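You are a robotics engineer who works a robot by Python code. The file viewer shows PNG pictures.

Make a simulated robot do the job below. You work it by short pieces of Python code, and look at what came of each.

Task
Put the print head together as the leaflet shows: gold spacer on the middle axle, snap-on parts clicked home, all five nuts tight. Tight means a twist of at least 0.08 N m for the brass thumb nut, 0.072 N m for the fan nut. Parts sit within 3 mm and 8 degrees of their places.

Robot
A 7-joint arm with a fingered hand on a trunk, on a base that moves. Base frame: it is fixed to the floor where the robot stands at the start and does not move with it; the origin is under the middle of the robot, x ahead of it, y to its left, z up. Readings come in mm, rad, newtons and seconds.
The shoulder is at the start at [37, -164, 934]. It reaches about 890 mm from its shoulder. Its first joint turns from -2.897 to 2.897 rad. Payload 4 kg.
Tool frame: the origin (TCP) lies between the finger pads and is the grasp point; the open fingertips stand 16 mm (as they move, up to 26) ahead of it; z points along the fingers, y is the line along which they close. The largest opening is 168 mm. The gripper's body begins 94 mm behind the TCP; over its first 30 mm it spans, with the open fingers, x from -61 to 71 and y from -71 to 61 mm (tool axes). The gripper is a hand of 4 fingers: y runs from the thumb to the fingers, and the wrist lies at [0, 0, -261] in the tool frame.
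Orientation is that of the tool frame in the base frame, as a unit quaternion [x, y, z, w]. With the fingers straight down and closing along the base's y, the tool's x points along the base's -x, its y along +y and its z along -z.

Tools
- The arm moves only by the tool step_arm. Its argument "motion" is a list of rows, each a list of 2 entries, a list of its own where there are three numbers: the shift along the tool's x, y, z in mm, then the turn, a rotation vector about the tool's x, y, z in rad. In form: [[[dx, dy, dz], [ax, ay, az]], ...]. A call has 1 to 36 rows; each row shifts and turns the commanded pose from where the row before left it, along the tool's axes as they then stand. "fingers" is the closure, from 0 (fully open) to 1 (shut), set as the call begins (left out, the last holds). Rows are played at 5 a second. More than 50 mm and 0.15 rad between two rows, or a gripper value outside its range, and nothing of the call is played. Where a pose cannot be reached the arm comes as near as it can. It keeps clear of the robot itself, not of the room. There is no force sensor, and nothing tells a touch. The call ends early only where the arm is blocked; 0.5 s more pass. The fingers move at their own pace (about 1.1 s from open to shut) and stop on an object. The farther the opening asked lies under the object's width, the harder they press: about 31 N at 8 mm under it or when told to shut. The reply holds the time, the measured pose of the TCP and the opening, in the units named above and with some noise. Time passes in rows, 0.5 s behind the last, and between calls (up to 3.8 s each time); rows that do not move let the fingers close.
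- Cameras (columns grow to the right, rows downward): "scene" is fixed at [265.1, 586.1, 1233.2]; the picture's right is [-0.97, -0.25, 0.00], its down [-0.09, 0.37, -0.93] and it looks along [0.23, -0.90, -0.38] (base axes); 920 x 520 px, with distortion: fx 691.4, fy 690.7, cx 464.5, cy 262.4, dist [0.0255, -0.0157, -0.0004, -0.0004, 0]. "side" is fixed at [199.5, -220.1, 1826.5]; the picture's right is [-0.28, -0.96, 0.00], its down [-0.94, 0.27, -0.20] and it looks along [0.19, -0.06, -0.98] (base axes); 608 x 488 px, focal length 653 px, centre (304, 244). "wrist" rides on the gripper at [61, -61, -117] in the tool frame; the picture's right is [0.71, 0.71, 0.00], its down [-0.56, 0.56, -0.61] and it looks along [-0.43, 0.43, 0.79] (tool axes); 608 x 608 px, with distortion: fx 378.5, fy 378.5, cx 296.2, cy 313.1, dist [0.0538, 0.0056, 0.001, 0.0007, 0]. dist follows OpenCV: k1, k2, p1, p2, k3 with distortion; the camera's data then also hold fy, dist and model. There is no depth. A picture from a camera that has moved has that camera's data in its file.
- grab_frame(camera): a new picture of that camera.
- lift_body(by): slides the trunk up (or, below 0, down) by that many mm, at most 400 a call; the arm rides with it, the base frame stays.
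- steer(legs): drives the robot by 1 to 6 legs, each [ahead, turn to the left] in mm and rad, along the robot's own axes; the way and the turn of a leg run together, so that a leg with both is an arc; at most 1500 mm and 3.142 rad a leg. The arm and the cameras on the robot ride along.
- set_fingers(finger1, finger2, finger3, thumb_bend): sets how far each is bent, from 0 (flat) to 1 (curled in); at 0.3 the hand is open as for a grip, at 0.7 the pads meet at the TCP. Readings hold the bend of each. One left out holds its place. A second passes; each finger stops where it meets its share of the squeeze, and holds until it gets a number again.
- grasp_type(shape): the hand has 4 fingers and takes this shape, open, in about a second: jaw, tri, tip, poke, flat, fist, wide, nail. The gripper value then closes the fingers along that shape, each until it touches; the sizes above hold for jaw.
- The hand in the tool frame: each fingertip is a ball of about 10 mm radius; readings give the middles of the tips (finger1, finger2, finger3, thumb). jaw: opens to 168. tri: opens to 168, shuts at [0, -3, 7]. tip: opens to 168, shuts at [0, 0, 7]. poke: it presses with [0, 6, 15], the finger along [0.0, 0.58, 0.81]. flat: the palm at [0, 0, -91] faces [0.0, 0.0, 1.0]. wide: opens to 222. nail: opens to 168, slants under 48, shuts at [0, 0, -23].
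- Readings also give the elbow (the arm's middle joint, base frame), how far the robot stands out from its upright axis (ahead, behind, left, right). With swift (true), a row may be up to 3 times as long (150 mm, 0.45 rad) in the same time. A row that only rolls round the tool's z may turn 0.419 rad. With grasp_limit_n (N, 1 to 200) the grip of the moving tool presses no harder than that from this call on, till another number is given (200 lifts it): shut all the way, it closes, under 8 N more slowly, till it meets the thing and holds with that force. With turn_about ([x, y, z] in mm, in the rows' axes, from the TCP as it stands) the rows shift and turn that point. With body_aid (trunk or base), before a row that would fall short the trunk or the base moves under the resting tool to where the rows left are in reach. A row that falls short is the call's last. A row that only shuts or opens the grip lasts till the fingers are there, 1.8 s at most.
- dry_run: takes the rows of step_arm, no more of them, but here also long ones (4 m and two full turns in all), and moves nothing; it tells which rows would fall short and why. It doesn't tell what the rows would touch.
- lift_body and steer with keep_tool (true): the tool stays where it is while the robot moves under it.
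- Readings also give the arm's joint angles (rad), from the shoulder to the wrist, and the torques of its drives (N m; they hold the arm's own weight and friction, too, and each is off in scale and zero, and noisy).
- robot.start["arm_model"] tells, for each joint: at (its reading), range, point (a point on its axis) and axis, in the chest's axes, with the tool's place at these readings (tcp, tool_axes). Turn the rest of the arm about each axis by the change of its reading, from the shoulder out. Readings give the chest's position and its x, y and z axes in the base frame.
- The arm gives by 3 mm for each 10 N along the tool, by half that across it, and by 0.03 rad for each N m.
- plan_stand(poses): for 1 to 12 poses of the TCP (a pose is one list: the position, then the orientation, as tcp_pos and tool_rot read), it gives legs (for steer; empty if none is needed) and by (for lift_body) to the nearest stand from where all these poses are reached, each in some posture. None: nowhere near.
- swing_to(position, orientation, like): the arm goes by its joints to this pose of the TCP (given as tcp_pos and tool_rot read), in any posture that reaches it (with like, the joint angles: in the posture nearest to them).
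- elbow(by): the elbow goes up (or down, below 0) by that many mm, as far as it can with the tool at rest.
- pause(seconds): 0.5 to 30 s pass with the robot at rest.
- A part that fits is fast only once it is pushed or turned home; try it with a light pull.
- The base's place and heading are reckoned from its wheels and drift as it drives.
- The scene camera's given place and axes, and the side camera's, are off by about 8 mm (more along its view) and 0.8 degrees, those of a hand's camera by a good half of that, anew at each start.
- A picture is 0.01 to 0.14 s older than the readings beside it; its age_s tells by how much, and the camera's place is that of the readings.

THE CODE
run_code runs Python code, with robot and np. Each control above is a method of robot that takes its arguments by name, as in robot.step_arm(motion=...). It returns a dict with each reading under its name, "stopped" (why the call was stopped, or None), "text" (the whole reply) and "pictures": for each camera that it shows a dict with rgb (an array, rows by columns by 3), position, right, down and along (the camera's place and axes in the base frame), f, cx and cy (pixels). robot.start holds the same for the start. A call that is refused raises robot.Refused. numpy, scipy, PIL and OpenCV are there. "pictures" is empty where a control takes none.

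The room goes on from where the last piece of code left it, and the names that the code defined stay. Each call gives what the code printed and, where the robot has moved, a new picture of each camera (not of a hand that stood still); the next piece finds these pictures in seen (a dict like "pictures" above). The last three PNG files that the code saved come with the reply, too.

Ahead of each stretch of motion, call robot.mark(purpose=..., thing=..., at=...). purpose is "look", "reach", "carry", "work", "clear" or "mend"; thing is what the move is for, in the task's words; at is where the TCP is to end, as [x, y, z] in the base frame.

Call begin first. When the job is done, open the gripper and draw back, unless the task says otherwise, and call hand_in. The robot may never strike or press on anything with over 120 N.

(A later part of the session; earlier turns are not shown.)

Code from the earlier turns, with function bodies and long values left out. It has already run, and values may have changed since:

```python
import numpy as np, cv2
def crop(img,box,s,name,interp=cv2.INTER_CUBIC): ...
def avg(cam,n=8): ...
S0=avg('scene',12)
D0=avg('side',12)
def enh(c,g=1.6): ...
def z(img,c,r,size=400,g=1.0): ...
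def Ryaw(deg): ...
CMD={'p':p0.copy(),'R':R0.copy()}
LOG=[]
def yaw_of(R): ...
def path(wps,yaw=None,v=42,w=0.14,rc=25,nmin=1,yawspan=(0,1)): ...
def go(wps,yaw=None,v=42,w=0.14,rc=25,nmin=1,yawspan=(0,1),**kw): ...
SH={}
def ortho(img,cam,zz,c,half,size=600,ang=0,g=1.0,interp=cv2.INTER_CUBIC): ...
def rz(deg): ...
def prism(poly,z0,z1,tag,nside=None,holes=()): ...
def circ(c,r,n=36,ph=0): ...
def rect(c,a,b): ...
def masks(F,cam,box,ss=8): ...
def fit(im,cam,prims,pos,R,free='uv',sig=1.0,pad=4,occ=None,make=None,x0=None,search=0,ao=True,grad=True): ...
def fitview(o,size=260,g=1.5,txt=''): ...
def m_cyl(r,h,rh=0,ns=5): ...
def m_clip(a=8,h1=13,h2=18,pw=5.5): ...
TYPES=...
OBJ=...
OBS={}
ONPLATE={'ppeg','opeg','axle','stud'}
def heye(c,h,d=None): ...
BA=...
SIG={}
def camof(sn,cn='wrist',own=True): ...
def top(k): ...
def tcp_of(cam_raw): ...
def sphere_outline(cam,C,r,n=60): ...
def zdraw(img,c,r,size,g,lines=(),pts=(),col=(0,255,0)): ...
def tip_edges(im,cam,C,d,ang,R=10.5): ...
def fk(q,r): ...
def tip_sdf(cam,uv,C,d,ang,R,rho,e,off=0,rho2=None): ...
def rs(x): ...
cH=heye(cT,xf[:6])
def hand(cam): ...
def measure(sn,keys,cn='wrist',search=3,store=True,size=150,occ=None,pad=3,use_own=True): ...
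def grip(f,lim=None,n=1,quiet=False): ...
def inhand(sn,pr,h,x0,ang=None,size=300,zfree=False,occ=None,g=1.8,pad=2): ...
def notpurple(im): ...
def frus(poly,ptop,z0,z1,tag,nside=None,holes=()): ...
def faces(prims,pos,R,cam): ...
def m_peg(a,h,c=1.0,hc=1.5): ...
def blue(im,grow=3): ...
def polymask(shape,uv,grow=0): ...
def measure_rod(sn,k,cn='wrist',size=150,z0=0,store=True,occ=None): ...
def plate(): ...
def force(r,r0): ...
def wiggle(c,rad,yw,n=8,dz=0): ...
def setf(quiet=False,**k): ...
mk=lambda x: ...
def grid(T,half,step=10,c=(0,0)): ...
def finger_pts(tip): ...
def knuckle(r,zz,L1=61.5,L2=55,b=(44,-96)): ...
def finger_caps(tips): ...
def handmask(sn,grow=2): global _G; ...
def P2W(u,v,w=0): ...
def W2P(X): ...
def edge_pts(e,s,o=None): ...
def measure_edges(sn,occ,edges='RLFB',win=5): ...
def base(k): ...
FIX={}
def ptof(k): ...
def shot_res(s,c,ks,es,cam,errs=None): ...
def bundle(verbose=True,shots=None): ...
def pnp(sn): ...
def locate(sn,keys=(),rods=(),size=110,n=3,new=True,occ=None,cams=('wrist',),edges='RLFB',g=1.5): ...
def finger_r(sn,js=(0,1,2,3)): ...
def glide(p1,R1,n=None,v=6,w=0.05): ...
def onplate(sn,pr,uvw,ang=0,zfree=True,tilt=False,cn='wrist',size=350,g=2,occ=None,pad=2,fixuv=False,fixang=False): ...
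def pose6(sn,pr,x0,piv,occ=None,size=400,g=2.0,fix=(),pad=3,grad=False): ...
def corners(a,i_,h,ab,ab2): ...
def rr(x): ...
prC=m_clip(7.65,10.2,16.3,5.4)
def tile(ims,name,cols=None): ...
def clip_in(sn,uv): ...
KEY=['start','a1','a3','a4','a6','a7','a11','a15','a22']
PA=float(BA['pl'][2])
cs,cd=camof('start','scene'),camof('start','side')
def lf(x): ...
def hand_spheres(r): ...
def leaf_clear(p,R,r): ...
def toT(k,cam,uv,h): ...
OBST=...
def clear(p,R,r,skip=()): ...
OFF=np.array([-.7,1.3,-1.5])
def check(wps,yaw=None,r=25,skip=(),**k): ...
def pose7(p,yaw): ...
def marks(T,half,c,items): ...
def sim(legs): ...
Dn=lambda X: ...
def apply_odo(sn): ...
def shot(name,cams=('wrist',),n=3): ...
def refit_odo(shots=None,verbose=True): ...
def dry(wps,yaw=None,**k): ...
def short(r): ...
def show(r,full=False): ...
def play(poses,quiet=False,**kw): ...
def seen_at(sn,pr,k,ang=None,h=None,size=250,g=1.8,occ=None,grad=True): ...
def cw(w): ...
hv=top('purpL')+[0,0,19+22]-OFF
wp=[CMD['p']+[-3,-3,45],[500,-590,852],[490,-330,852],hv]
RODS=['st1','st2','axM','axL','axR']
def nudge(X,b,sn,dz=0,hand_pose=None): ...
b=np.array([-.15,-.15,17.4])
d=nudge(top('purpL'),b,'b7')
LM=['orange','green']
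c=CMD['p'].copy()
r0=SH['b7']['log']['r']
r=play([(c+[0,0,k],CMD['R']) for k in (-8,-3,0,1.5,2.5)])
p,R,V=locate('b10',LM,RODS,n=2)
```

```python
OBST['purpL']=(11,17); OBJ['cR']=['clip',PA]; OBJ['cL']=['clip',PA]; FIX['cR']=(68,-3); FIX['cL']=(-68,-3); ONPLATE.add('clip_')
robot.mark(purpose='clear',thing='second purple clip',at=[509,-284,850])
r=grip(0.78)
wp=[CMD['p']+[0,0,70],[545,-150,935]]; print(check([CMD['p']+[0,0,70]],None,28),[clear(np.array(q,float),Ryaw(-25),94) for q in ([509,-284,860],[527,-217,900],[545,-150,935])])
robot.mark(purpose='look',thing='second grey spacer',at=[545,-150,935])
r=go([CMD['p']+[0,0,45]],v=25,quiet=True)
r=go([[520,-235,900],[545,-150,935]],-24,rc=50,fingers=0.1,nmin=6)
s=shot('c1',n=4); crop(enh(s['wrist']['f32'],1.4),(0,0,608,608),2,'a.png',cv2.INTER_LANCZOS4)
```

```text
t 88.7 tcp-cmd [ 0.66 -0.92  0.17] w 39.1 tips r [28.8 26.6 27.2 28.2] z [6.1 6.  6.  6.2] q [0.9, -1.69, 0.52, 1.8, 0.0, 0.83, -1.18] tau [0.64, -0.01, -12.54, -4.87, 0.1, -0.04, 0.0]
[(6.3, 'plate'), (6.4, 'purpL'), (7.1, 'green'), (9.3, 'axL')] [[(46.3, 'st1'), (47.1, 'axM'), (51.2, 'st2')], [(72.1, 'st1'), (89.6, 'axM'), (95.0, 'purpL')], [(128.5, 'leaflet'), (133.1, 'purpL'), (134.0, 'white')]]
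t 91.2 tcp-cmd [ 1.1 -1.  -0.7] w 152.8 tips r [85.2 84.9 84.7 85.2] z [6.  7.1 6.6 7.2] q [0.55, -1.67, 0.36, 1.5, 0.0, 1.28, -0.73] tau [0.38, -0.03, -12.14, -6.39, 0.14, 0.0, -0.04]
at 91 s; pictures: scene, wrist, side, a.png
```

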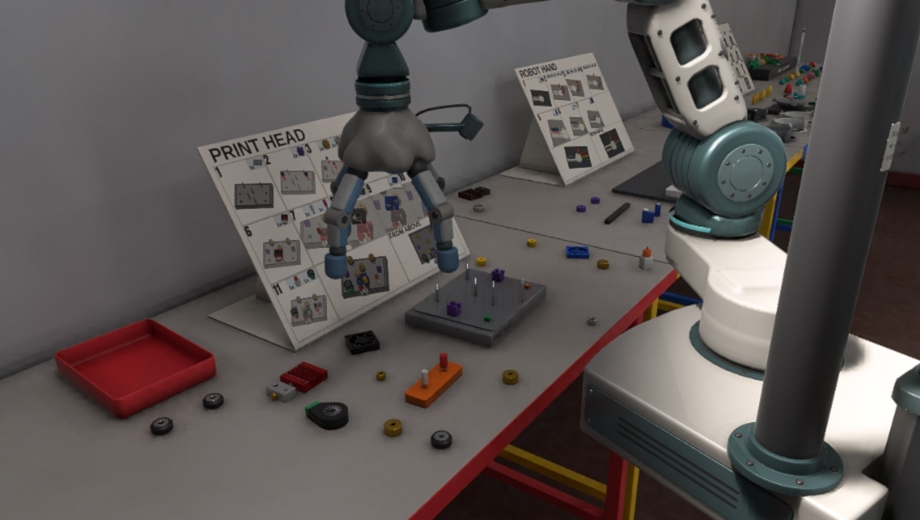

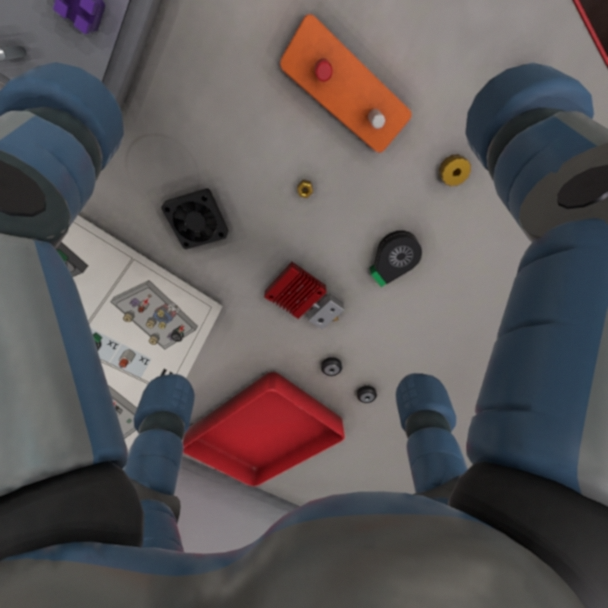

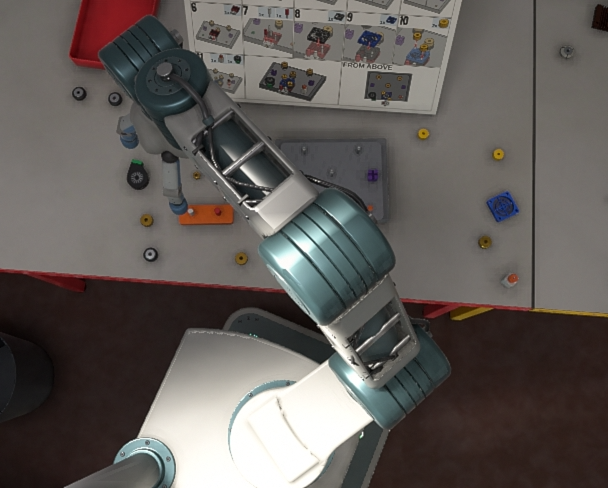

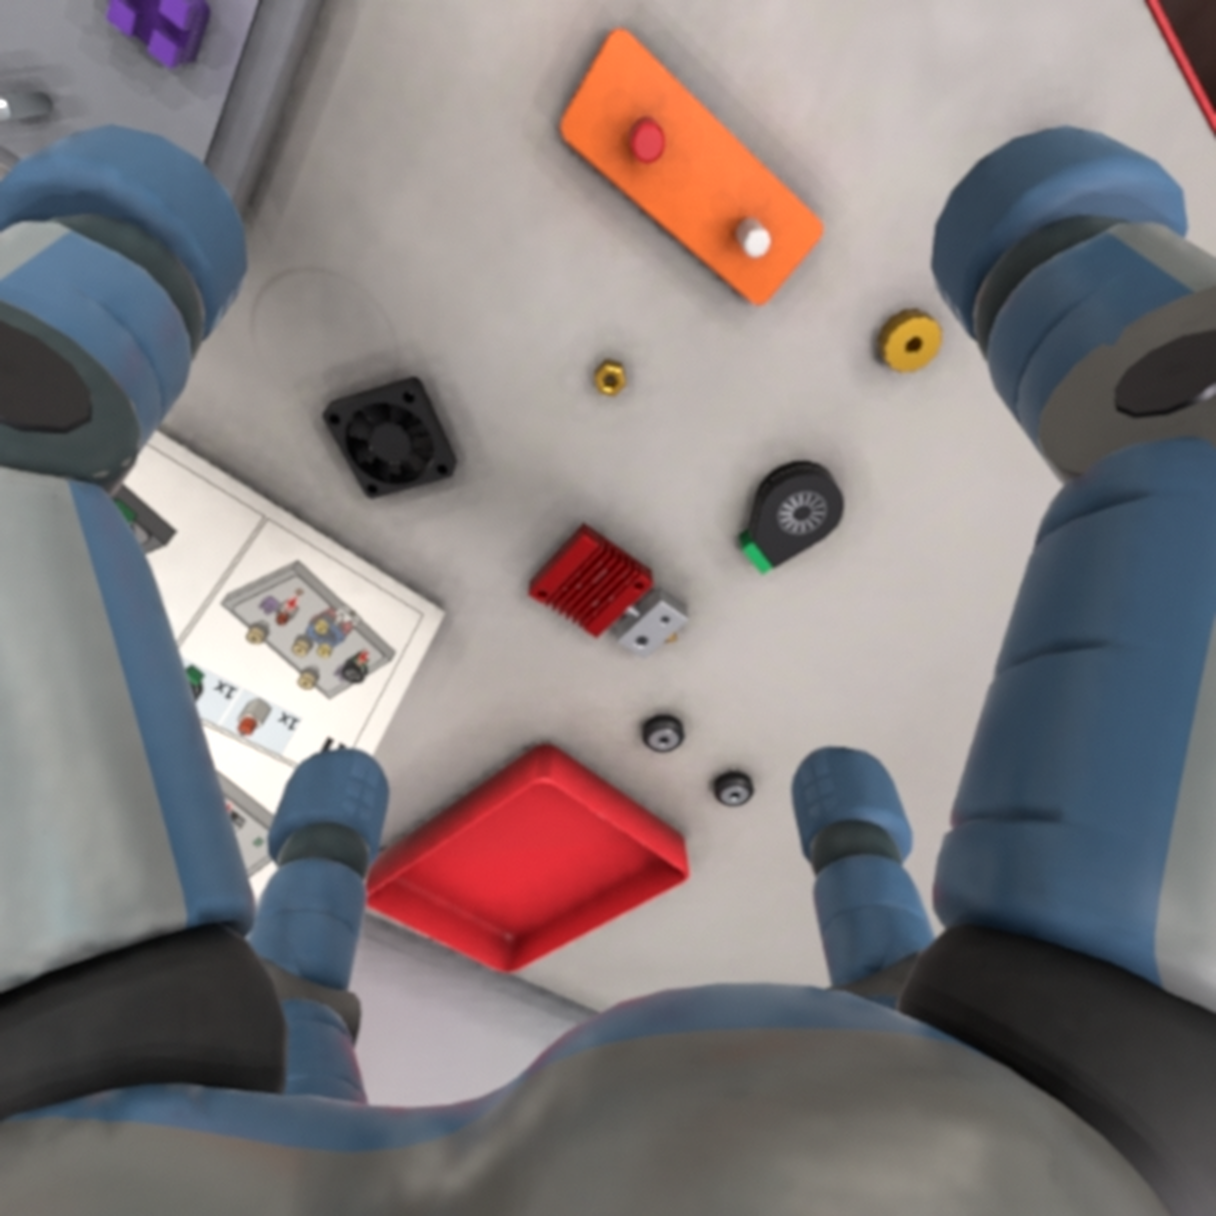

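```python
S1=avg('scene',8); D1=avg('side',6)
gam=lambda im,g=.55:((im['f32']/255)**g*255)
tile([cv2.resize(enh(gam(S0)[150:250,440:790],1.25),None,fx=5.2,fy=5.2,interpolation=cv2.INTER_LANCZOS4),cv2.resize(enh(gam(S1)[255:365,180:400],1.25),None,fx=5,fy=5,interpolation=cv2.INTER_LANCZOS4)],'a.png',1)
tile([enh(cv2.resize(gam(D1)[270:],None,fx=2.6,fy=2.6,interpolation=cv2.INTER_CUBIC),1.1),np.hstack([z(gam(SH['b4']['wrist']),(520,150),85,520,1.1),z(gam(D0),(503,206),22,520,1.1),z(gam(D1),(510,279),22,520,1.1)])],'b.png',1)
```

```text
at 91 s; pictures: a.png, b.png
```

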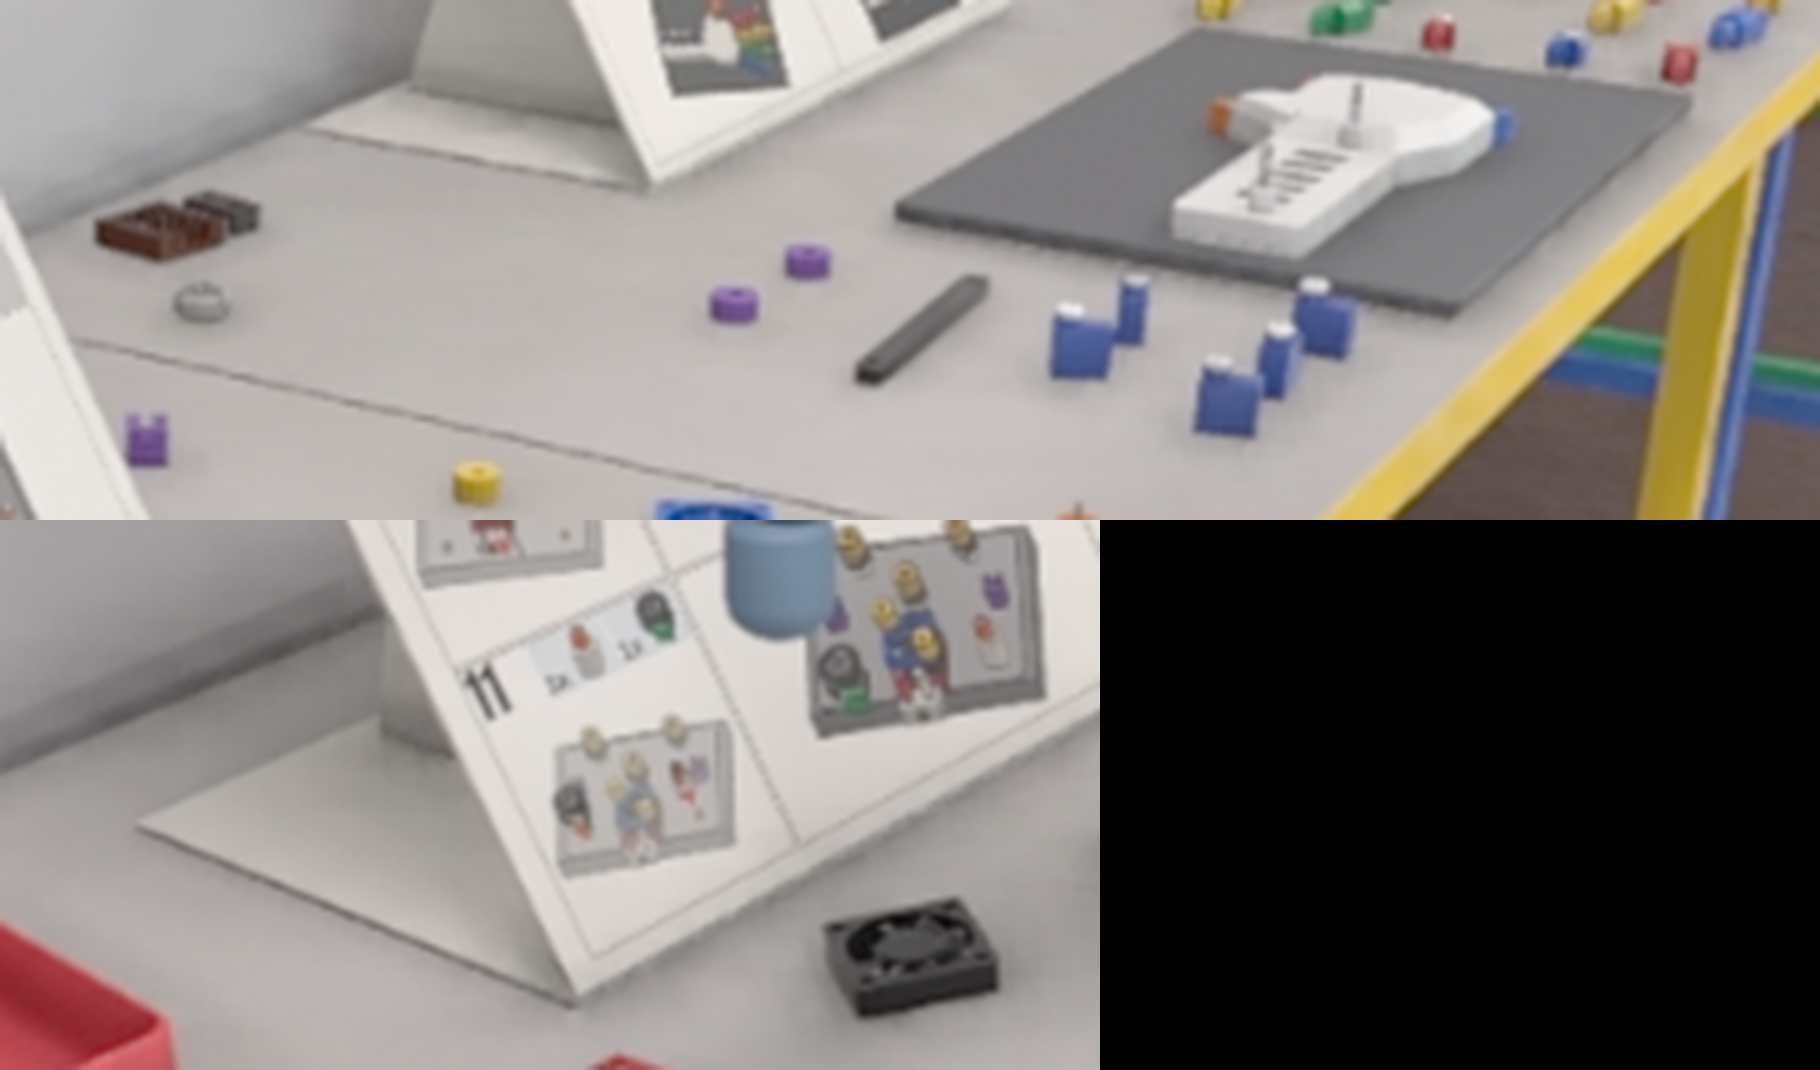

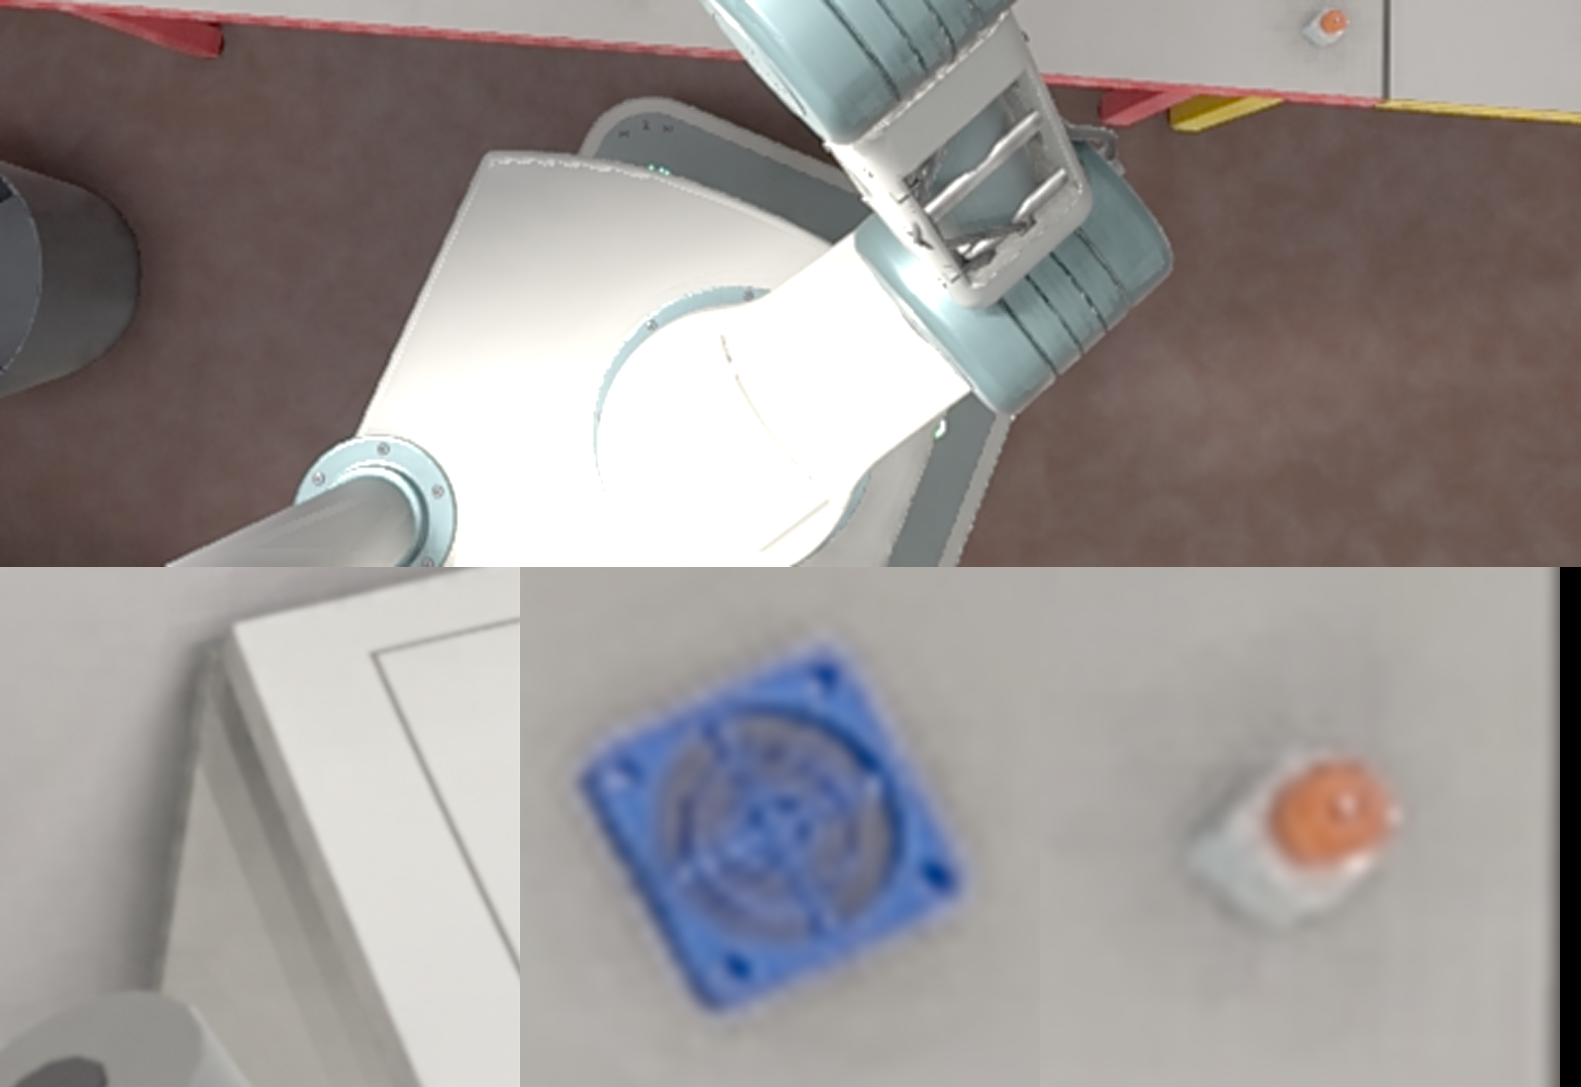

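```python
def m_hex(r,h,rh): return [prism(circ((0,0),r,6),0,h,'c',None,[circ((0,0),rh)])]
p,R,V=locate('c1',['bn2','wh1','wh2'],[],edges='L',new=False); KEY.append('c1'); cam=camof('c1'); w=SH['c1']['wrist']
tile([ortho(w,cam,BA['zt']+8.5,base('gold'),12,450,0,1.5),ortho(w,cam,BA['zt']+12,base('hot')+[0,12,0],45,450,0,1.8),ortho(w,cam,BA['zt']+10,base('fan'),35,450,0,2.6),ortho(w,cam,BA['zt']+15,base('blower'),35,450,0,2.2)],'a.png')
```

```text
c1 hand [ 547.64 -147.82  933.52] +- [0.28 0.22 0.28] off [ 2.64  2.18 -1.48] yaw -23.94 rot err [-2.75  4.12  1.1 ] d [ 0.16 -0.38 -0.06]
    {'bn2': [-0.0, -0.0], 'wh1': [-0.1, 0.1], 'wh2': [-0.1, -0.0], 'L': [-0.0, 0.1]}
at 91 s; pictures: a.png
```

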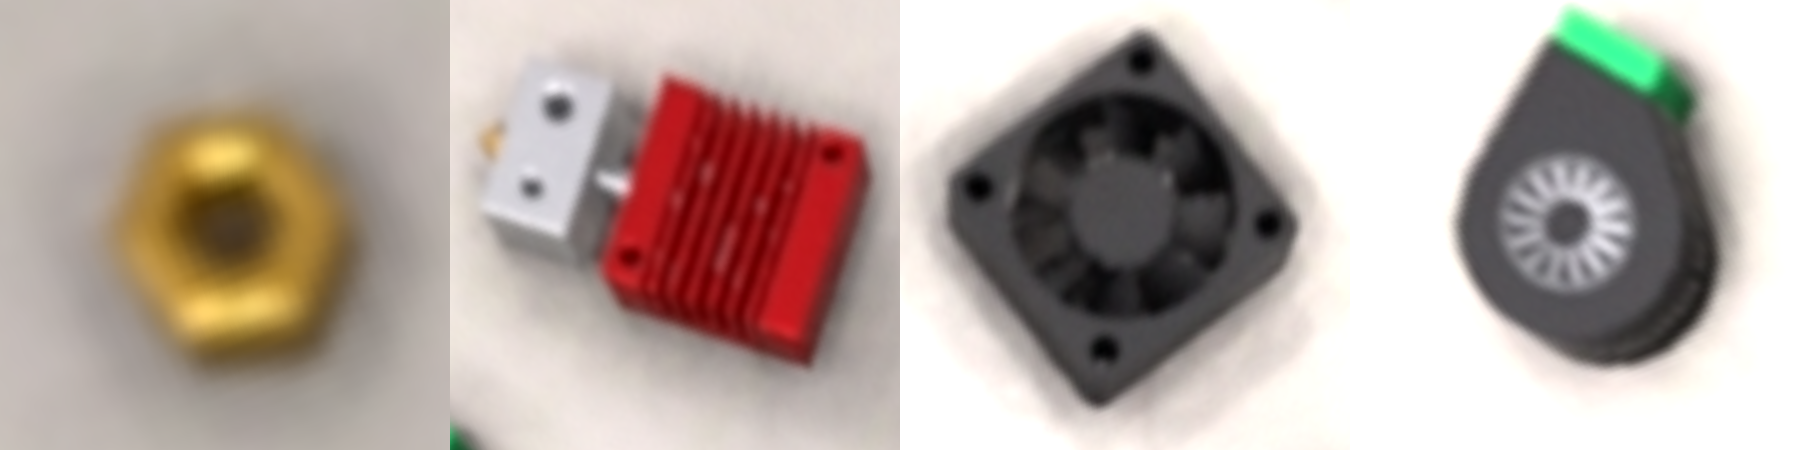

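```python
prG=m_hex(6.4,8.5,2.9)
X,an,v=seen_at('c1',prG,'gold',95,grad=False); BA['xy']['gold']=X[:2]
robot.mark(purpose='reach',thing='gold spacer',at=[*X[:2].round().tolist(),765])
OFF=np.array([1.2,1.2,-2.2]); t=X+[0,0,27]-OFF; wp=[t+[0,0,50],t]; print(check(wp,5,25,['gold'])); 
r=go(wp,5,rc=45,fingers=cw(24),nmin=9)
p,R,V=locate('c2',['bn2','bn1'],[],edges='L',n=3); X,an,v2=seen_at('c2',prG,'gold',an,occ=blue(SH['c2']['wrist'],2),grad=False,size=400); tile([v,v2],'a.png')
```

```text
c1 gold at [ 565.24 -132.73  748.47] moved [-0.01  0.04] yaw 104.6554769535573 in hand [-10.46  21.7  184.93] rms 9.2
[(15.5, 'hot'), (17.4, 'red'), (19.0, 'white'), (113.6, 'blower')]
t 93.4 tcp-cmd [ 0.16 -1.67 -2.27] w 25.2 tips r [24.3 22.8 21.8 20.6] z [7.1 7.2 6.4 6.9] q [0.56, -1.68, 0.67, 1.59, 0.0, 0.88, -1.22] tau [0.95, -0.32, -14.6, -5.13, 0.15, -0.06, 0.03]
c2 hand [ 563.59 -132.5   775.58] +- [0.72 0.72 0.71] off [-0.45  1.43 -2.09] yaw 5.20 rot err [-5.03  3.5   3.44] d [0. 0. 0.]
    {}
c2 gold at [ 564.04 -131.74  748.47] moved [-1.21  1.  ] yaw 95.59791443172617 in hand [-0.62  0.84 27.1 ] rms 7.8
at 93 s; pictures: scene, wrist, side, a.png
```

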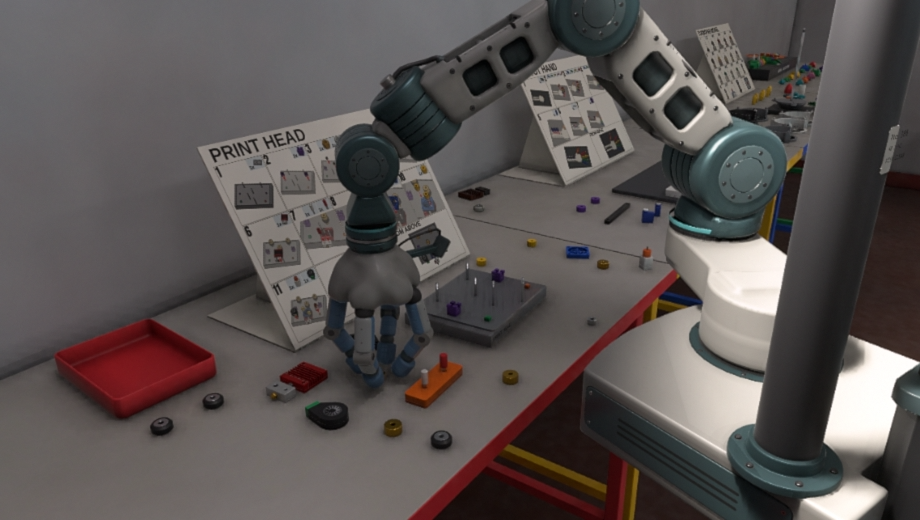

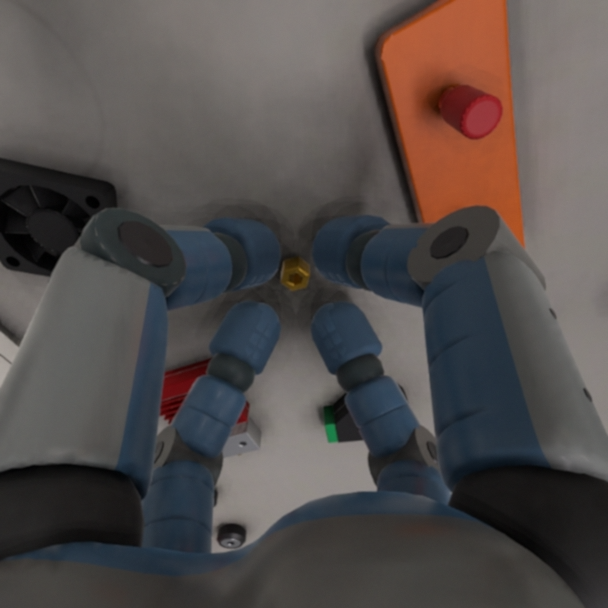

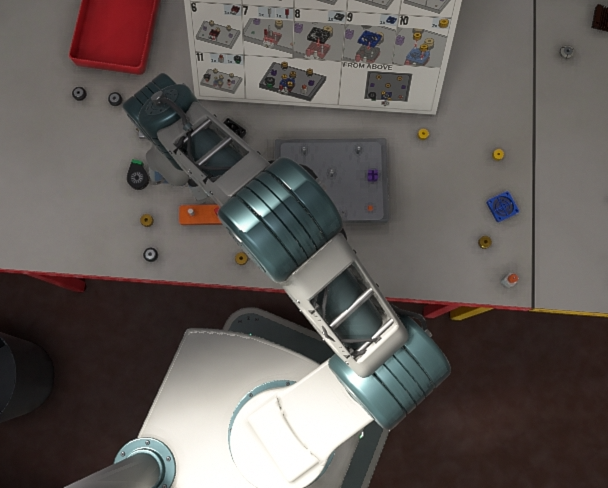

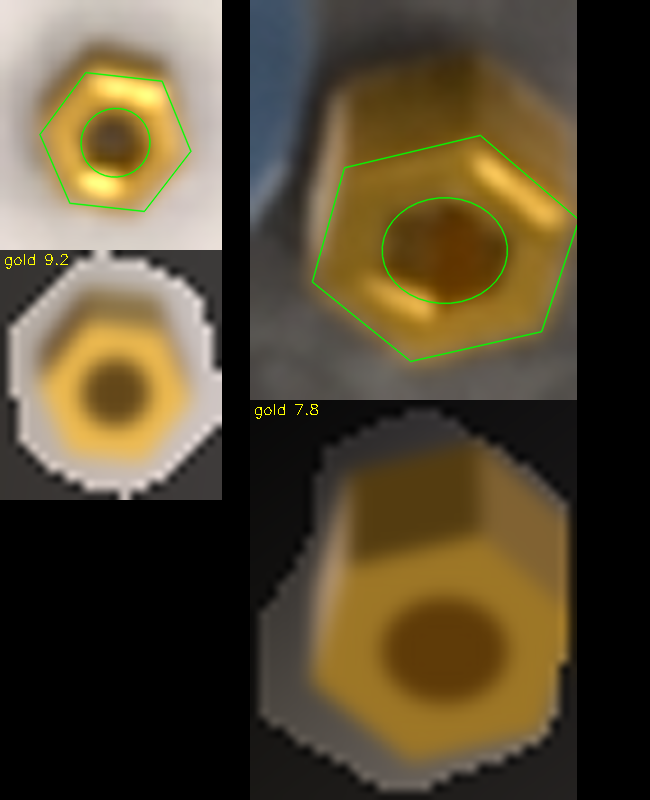

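```python
TYPES['gold']=(prG,8.5); OBJ['gold'][1]=an
def selfloc(sn,k,X,sig=.6):
    "use a part of known place, seen at X, as a landmark"
    OBS[(sn,'wrist',k)]=camof(sn).proj(X+[0,0,BA['h'][OBJ[k][0]]]); SIG[(sn,'wrist',k)]=sig; pnp(sn); p,R=hand(camof(sn)); print('  ->hand',p,'off',p-SH[sn]['log']['cmd'][0],'part in hand',(base(k)-p)@R); return p,R
p,R=selfloc('c2','gold',X); r0=LOG[-1]['r']
d=nudge(base('gold'),[0,0,16.2],'c2')
r=go([CMD['p']+d*[1,1,.5],CMD['p']+d],v=5,rc=3); print('F',force(r,r0))
p,R,V=locate('c3',['bn2','bn1'],[],edges='L',n=3); X,an,v2=seen_at('c3',prG,'gold',an,occ=blue(SH['c3']['wrist'],2),grad=False,size=400); p,R=selfloc('c3','gold',X)
```

```text
->hand [ 564.65 -133.37  775.58] off [ 0.6   0.56 -2.09] part in hand [-0.75  0.72 27.11]
t 94.6 tcp-cmd [ 0.51 -0.09  0.84] w 25.0 tips r [21.  21.4 21.  22.2] z [7.2 5.6 6.  6.1] q [0.55, -1.68, 0.69, 1.59, 0.0, 0.86, -1.22] tau [0.18, 0.06, -11.4, -3.94, -0.09, -0.27, 0.0]
F [-1.58 -0.96  8.36]
c3 hand [ 565.37 -132.3   766.39] +- [0.72 0.72 0.71] off [ 0.68  0.9  -0.37] yaw 4.98 rot err [-4.16  2.41 -0.37] d [0. 0. 0.]
    {}
c3 gold at [ 564.21 -132.38  748.47] moved [-1.03  0.36] yaw 94.89631063326583 in hand [ 1.11  0.1  17.92] rms 6.1
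  ->hand [ 566.22 -132.71  766.55] off [ 1.53  0.5  -0.21] part in hand [ 0.93  0.13 18.08]
at 95 s; pictures: scene, wrist, side
```

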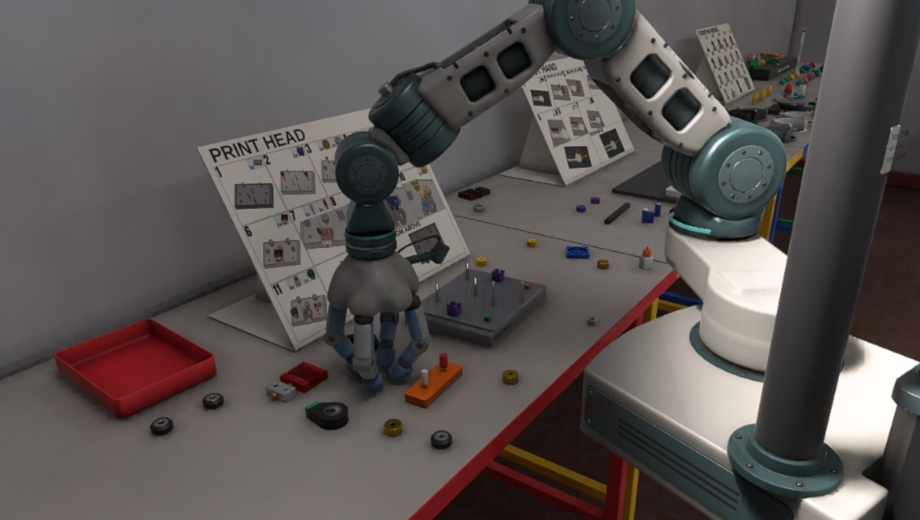

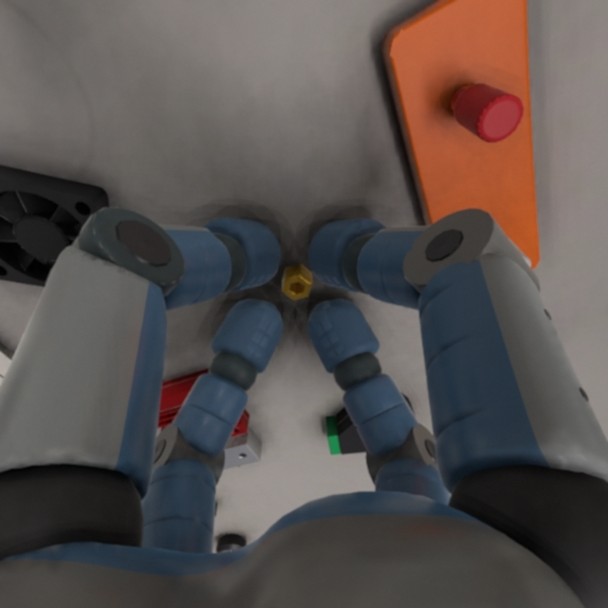

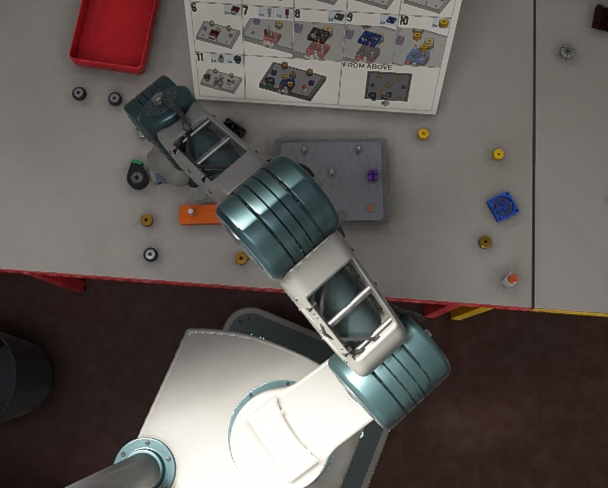

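```python
c=CMD['p']+R@[.6,.1,0]+[0,0,.8]
r=play([(c,CMD['R'])]*3,fingers=cw(4),grasp_limit_n=8); print('F',force(r,r0)); shot('c4',n=2)
robot.mark(purpose='carry',thing='gold spacer',at=[494,-351,795])
r=go([c+[0,0,16]],v=8); s=shot('c5',('wrist','scene'),n=3); p,R=hand(camof('c5'))
tile([z(SH[k]['wrist'],(295,282),35,500,2.3) for k in ('c3','c4','c5')]+[z(s['scene'],camof('c5','scene').proj(base('gold')+[0,0,15]),25,500,2)],'a.png')
```

```text
t 95.7 tcp-cmd [ 1.22 -1.14 -0.06] w 10.3 tips r [14.  13.  11.6 13.1] z [6.5 6.5 6.2 6.2] q [0.55, -1.68, 0.69, 1.6, 0.0, 0.86, -1.22] tau [0.98, 0.05, -12.81, -4.21, 0.28, -0.14, 0.0]
F [-0.62  0.32  4.42]
t 96.8 tcp-cmd [ 1.02 -1.94 -0.26] w 7.2 tips r [10.7  9.7  8.8  9. ] z [4.7 4.8 5.3 4.9] q [0.55, -1.68, 0.65, 1.6, 0.0, 0.9, -1.22] tau [0.79, 0.45, -14.66, -5.42, 0.1, 0.01, -0.04]
at 97 s; pictures: scene, wrist, side, a.png
```

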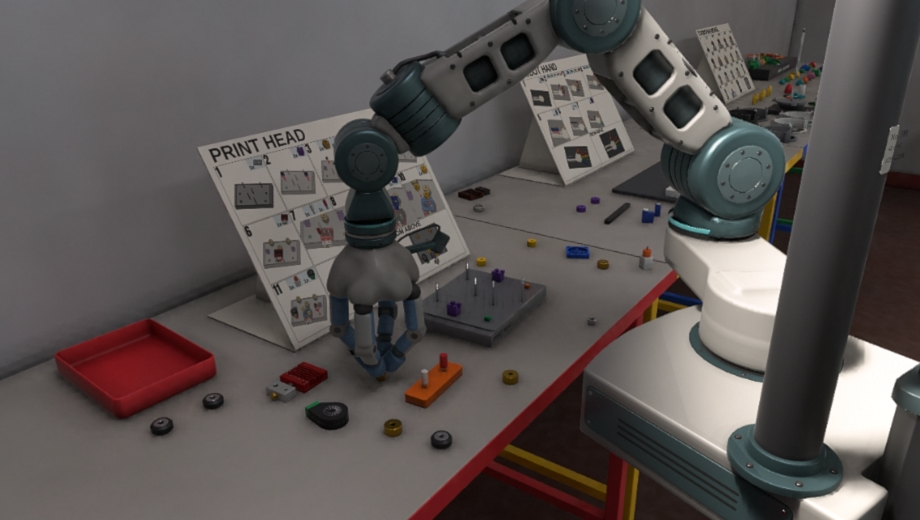

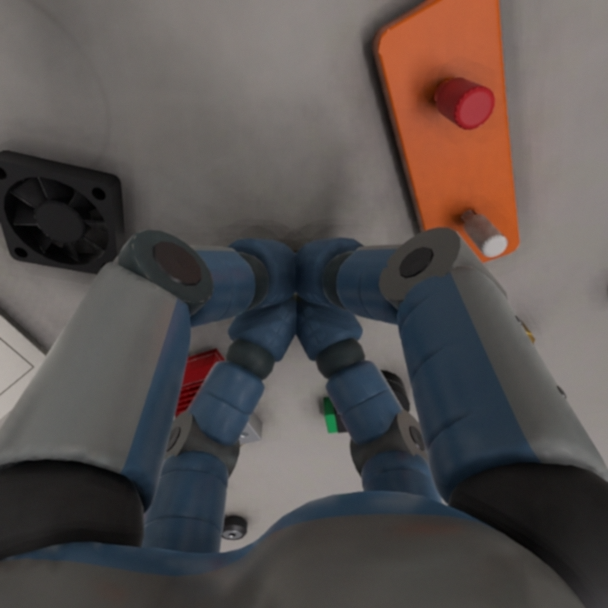

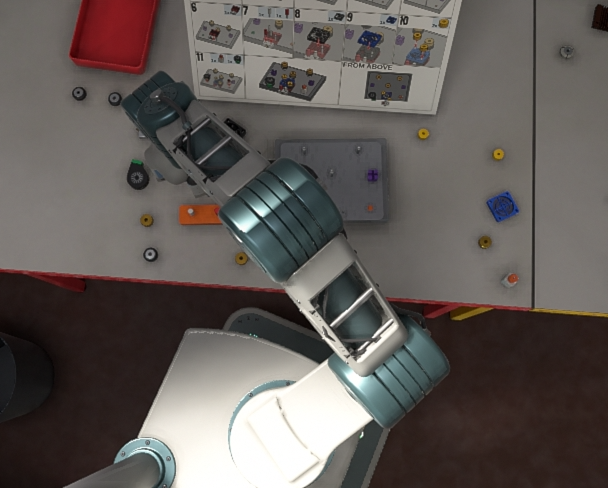

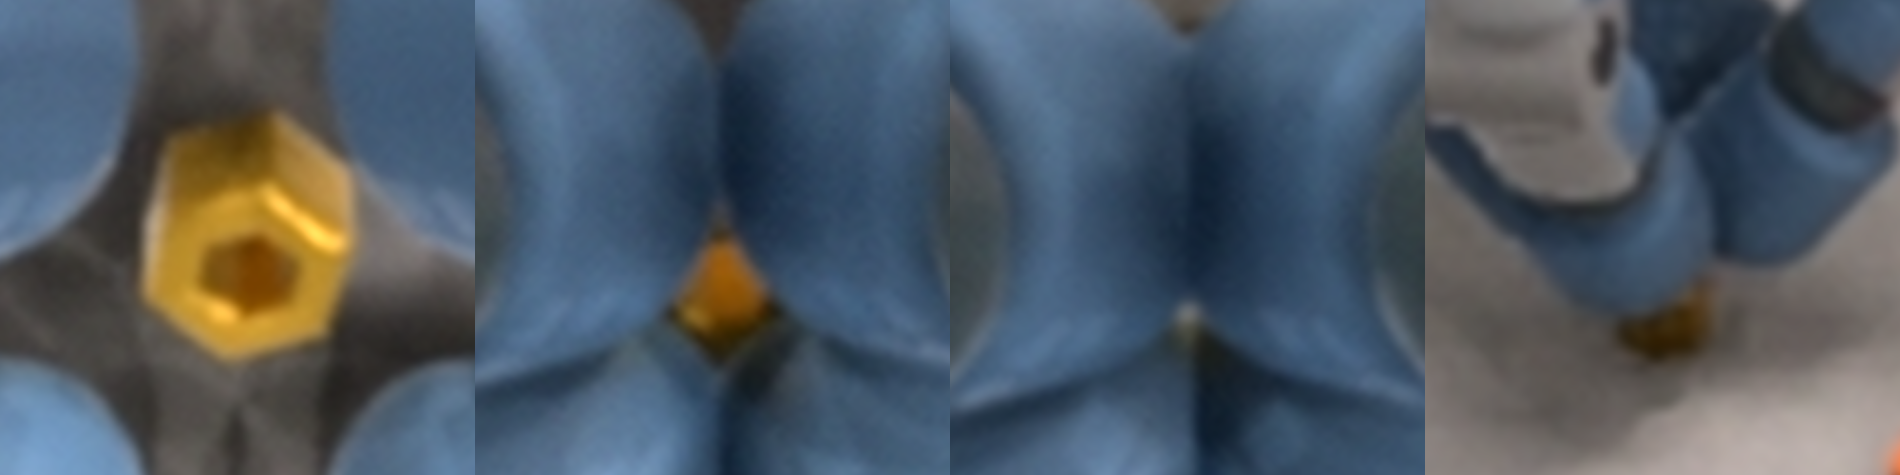

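```python
robot.mark(purpose='mend',thing='gold spacer',at=[565,-133,835])
r=go([CMD['p']+[0,0,56]],-85,w=.3)
r=robot.grasp_type(shape='nail'); LOG.append({'cmd':(CMD['p'].copy(),CMD['R'].copy()),'r':{a:b for a,b in r.items() if a!='pictures'}}); print(r['text'][:330])
r=grip(cw(20),30); print(r['text'][:330])
s=shot('c6',('wrist','scene'),n=3); p,R=hand(camof('c6')); cs=camof('c6','scene')
tile([zdraw(s['scene'],cs.proj(p),100,900,1.7,[sphere_outline(cs,p+R@np.array(t),9.5) for t in r['fingertips']],[cs.proj(p)]),zdraw(s['wrist'],(296,290),130,900,1.7,[sphere_outline(cH,np.array(t,float),9.5) for t in r['fingertips']])],'a.png')
```

```text
Traceback (most recent call last):
  File "code70", line 3, in <module>
    r=go([CMD['p']+[0,0,56]],-85,w=.3)
  File "code8", line 48, in go
    r=play(poses,**kw); YAW['v']=y1
  File "code59", line 8, in play
    r=robot.step_arm(motion=rows_from(poses),**kw)
Refused: row 2 steps farther than a row can; nothing moved
at 97 s; pictures: scene, wrist, side
```

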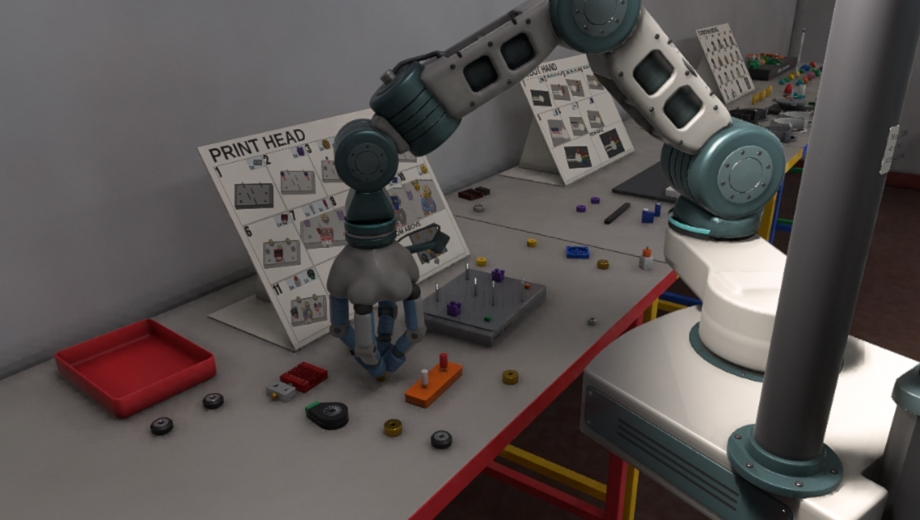

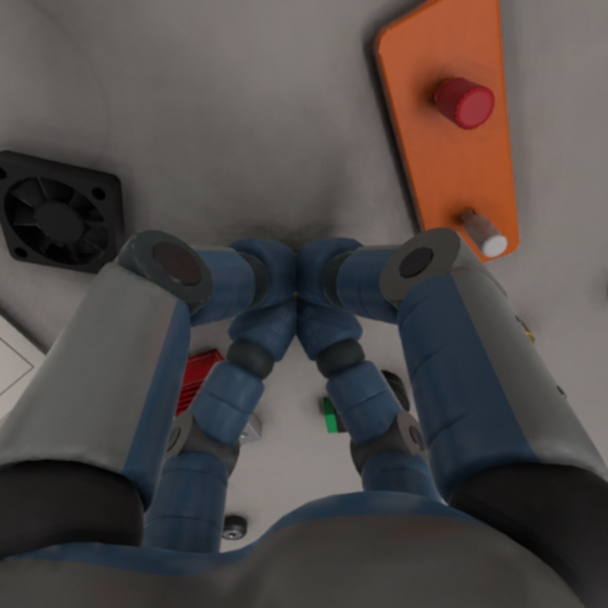

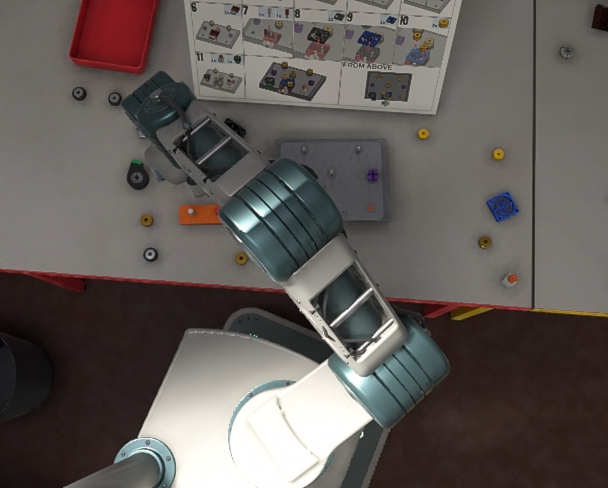

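```python
r=go([CMD['p']+[0,0,56]],-85,w=.148)
def shape(s):
    r=robot.grasp_type(shape=s); LOG.append({'cmd':(CMD['p'].copy(),CMD['R'].copy()),'r':{a:b for a,b in r.items() if a!='pictures'}}); show(r); return r
r=shape('nail')
r=go([CMD['p']+[0,0,-12]],fingers=cw(20),grasp_limit_n=30,nmin=6); print(r['text'][:330])
s=shot('c6',('wrist','scene'),n=3); p,R=hand(camof('c6')); cs=camof('c6','scene')
tile([zdraw(s['scene'],cs.proj(p),100,900,1.7,[sphere_outline(cs,p+R@np.array(t),9.5) for t in r['fingertips']],[cs.proj(p)]),zdraw(s['wrist'],(296,290),130,900,1.7,[sphere_outline(cH,np.array(t,float),9.5) for t in r['fingertips']])],'a.png')
```

```text
t 99.9 tcp-cmd [ 1.52 -0.44 -1.26] w 4.6 tips r [11.8 11.6 11.4 11.7] z [7.2 6.9 6.9 6.7] q [0.52, -1.65, 0.53, 1.57, 0.0, 1.04, 0.36] tau [0.28, 0.54, -13.45, -5.98, 0.07, 0.04, 0.01]
t 100.8 tcp-cmd [ 1.62 -0.44 -1.26] w 167.7 tips r [119.   85.5 120.2  87.4] z [-8.   9.4 -9.8  8.7] q [0.52, -1.65, 0.53, 1.57, 0.0, 1.04, 0.36] tau [0.66, 0.05, -13.81, -5.9, 0.0, -0.05, -0.02]
t 102.5 tcp-cmd [ 1.12 -1.54 -1.46] w 55.7 tips r [123.8  38.9 124.6  32.5] z [-13.5  -7.4 -11.4 -19.8] q [0.52, -1.65, 0.55, 1.58, 0.0, 1.01, 0.36] tau [0.71, 0.06, -13.99, -5.77, -0.03, 0.0, -0.02]
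time_s: 102.5
tcp_pos: [565.2, -134.7, 826.1]
tool_rot: [0.677, 0.736, -0.003, 0.001]
grip_width: 55.7
shape: nail
bend: [0.05, 0.58, 0.05, 0.45]
fingertips: [[123.8, -0.3, -13.5], [-0.3, 38.9, -7.4], [-124.6, 0.1, -11.4], [0.2, -32.5, -19.8]]
joint angles: [0.52, -1.649, 0.55, 1.585, 0.003, 1.011, 0.358]
joint torques: [0.71, 0
at 103 s; pictures: scene, wrist, side, a.png
```

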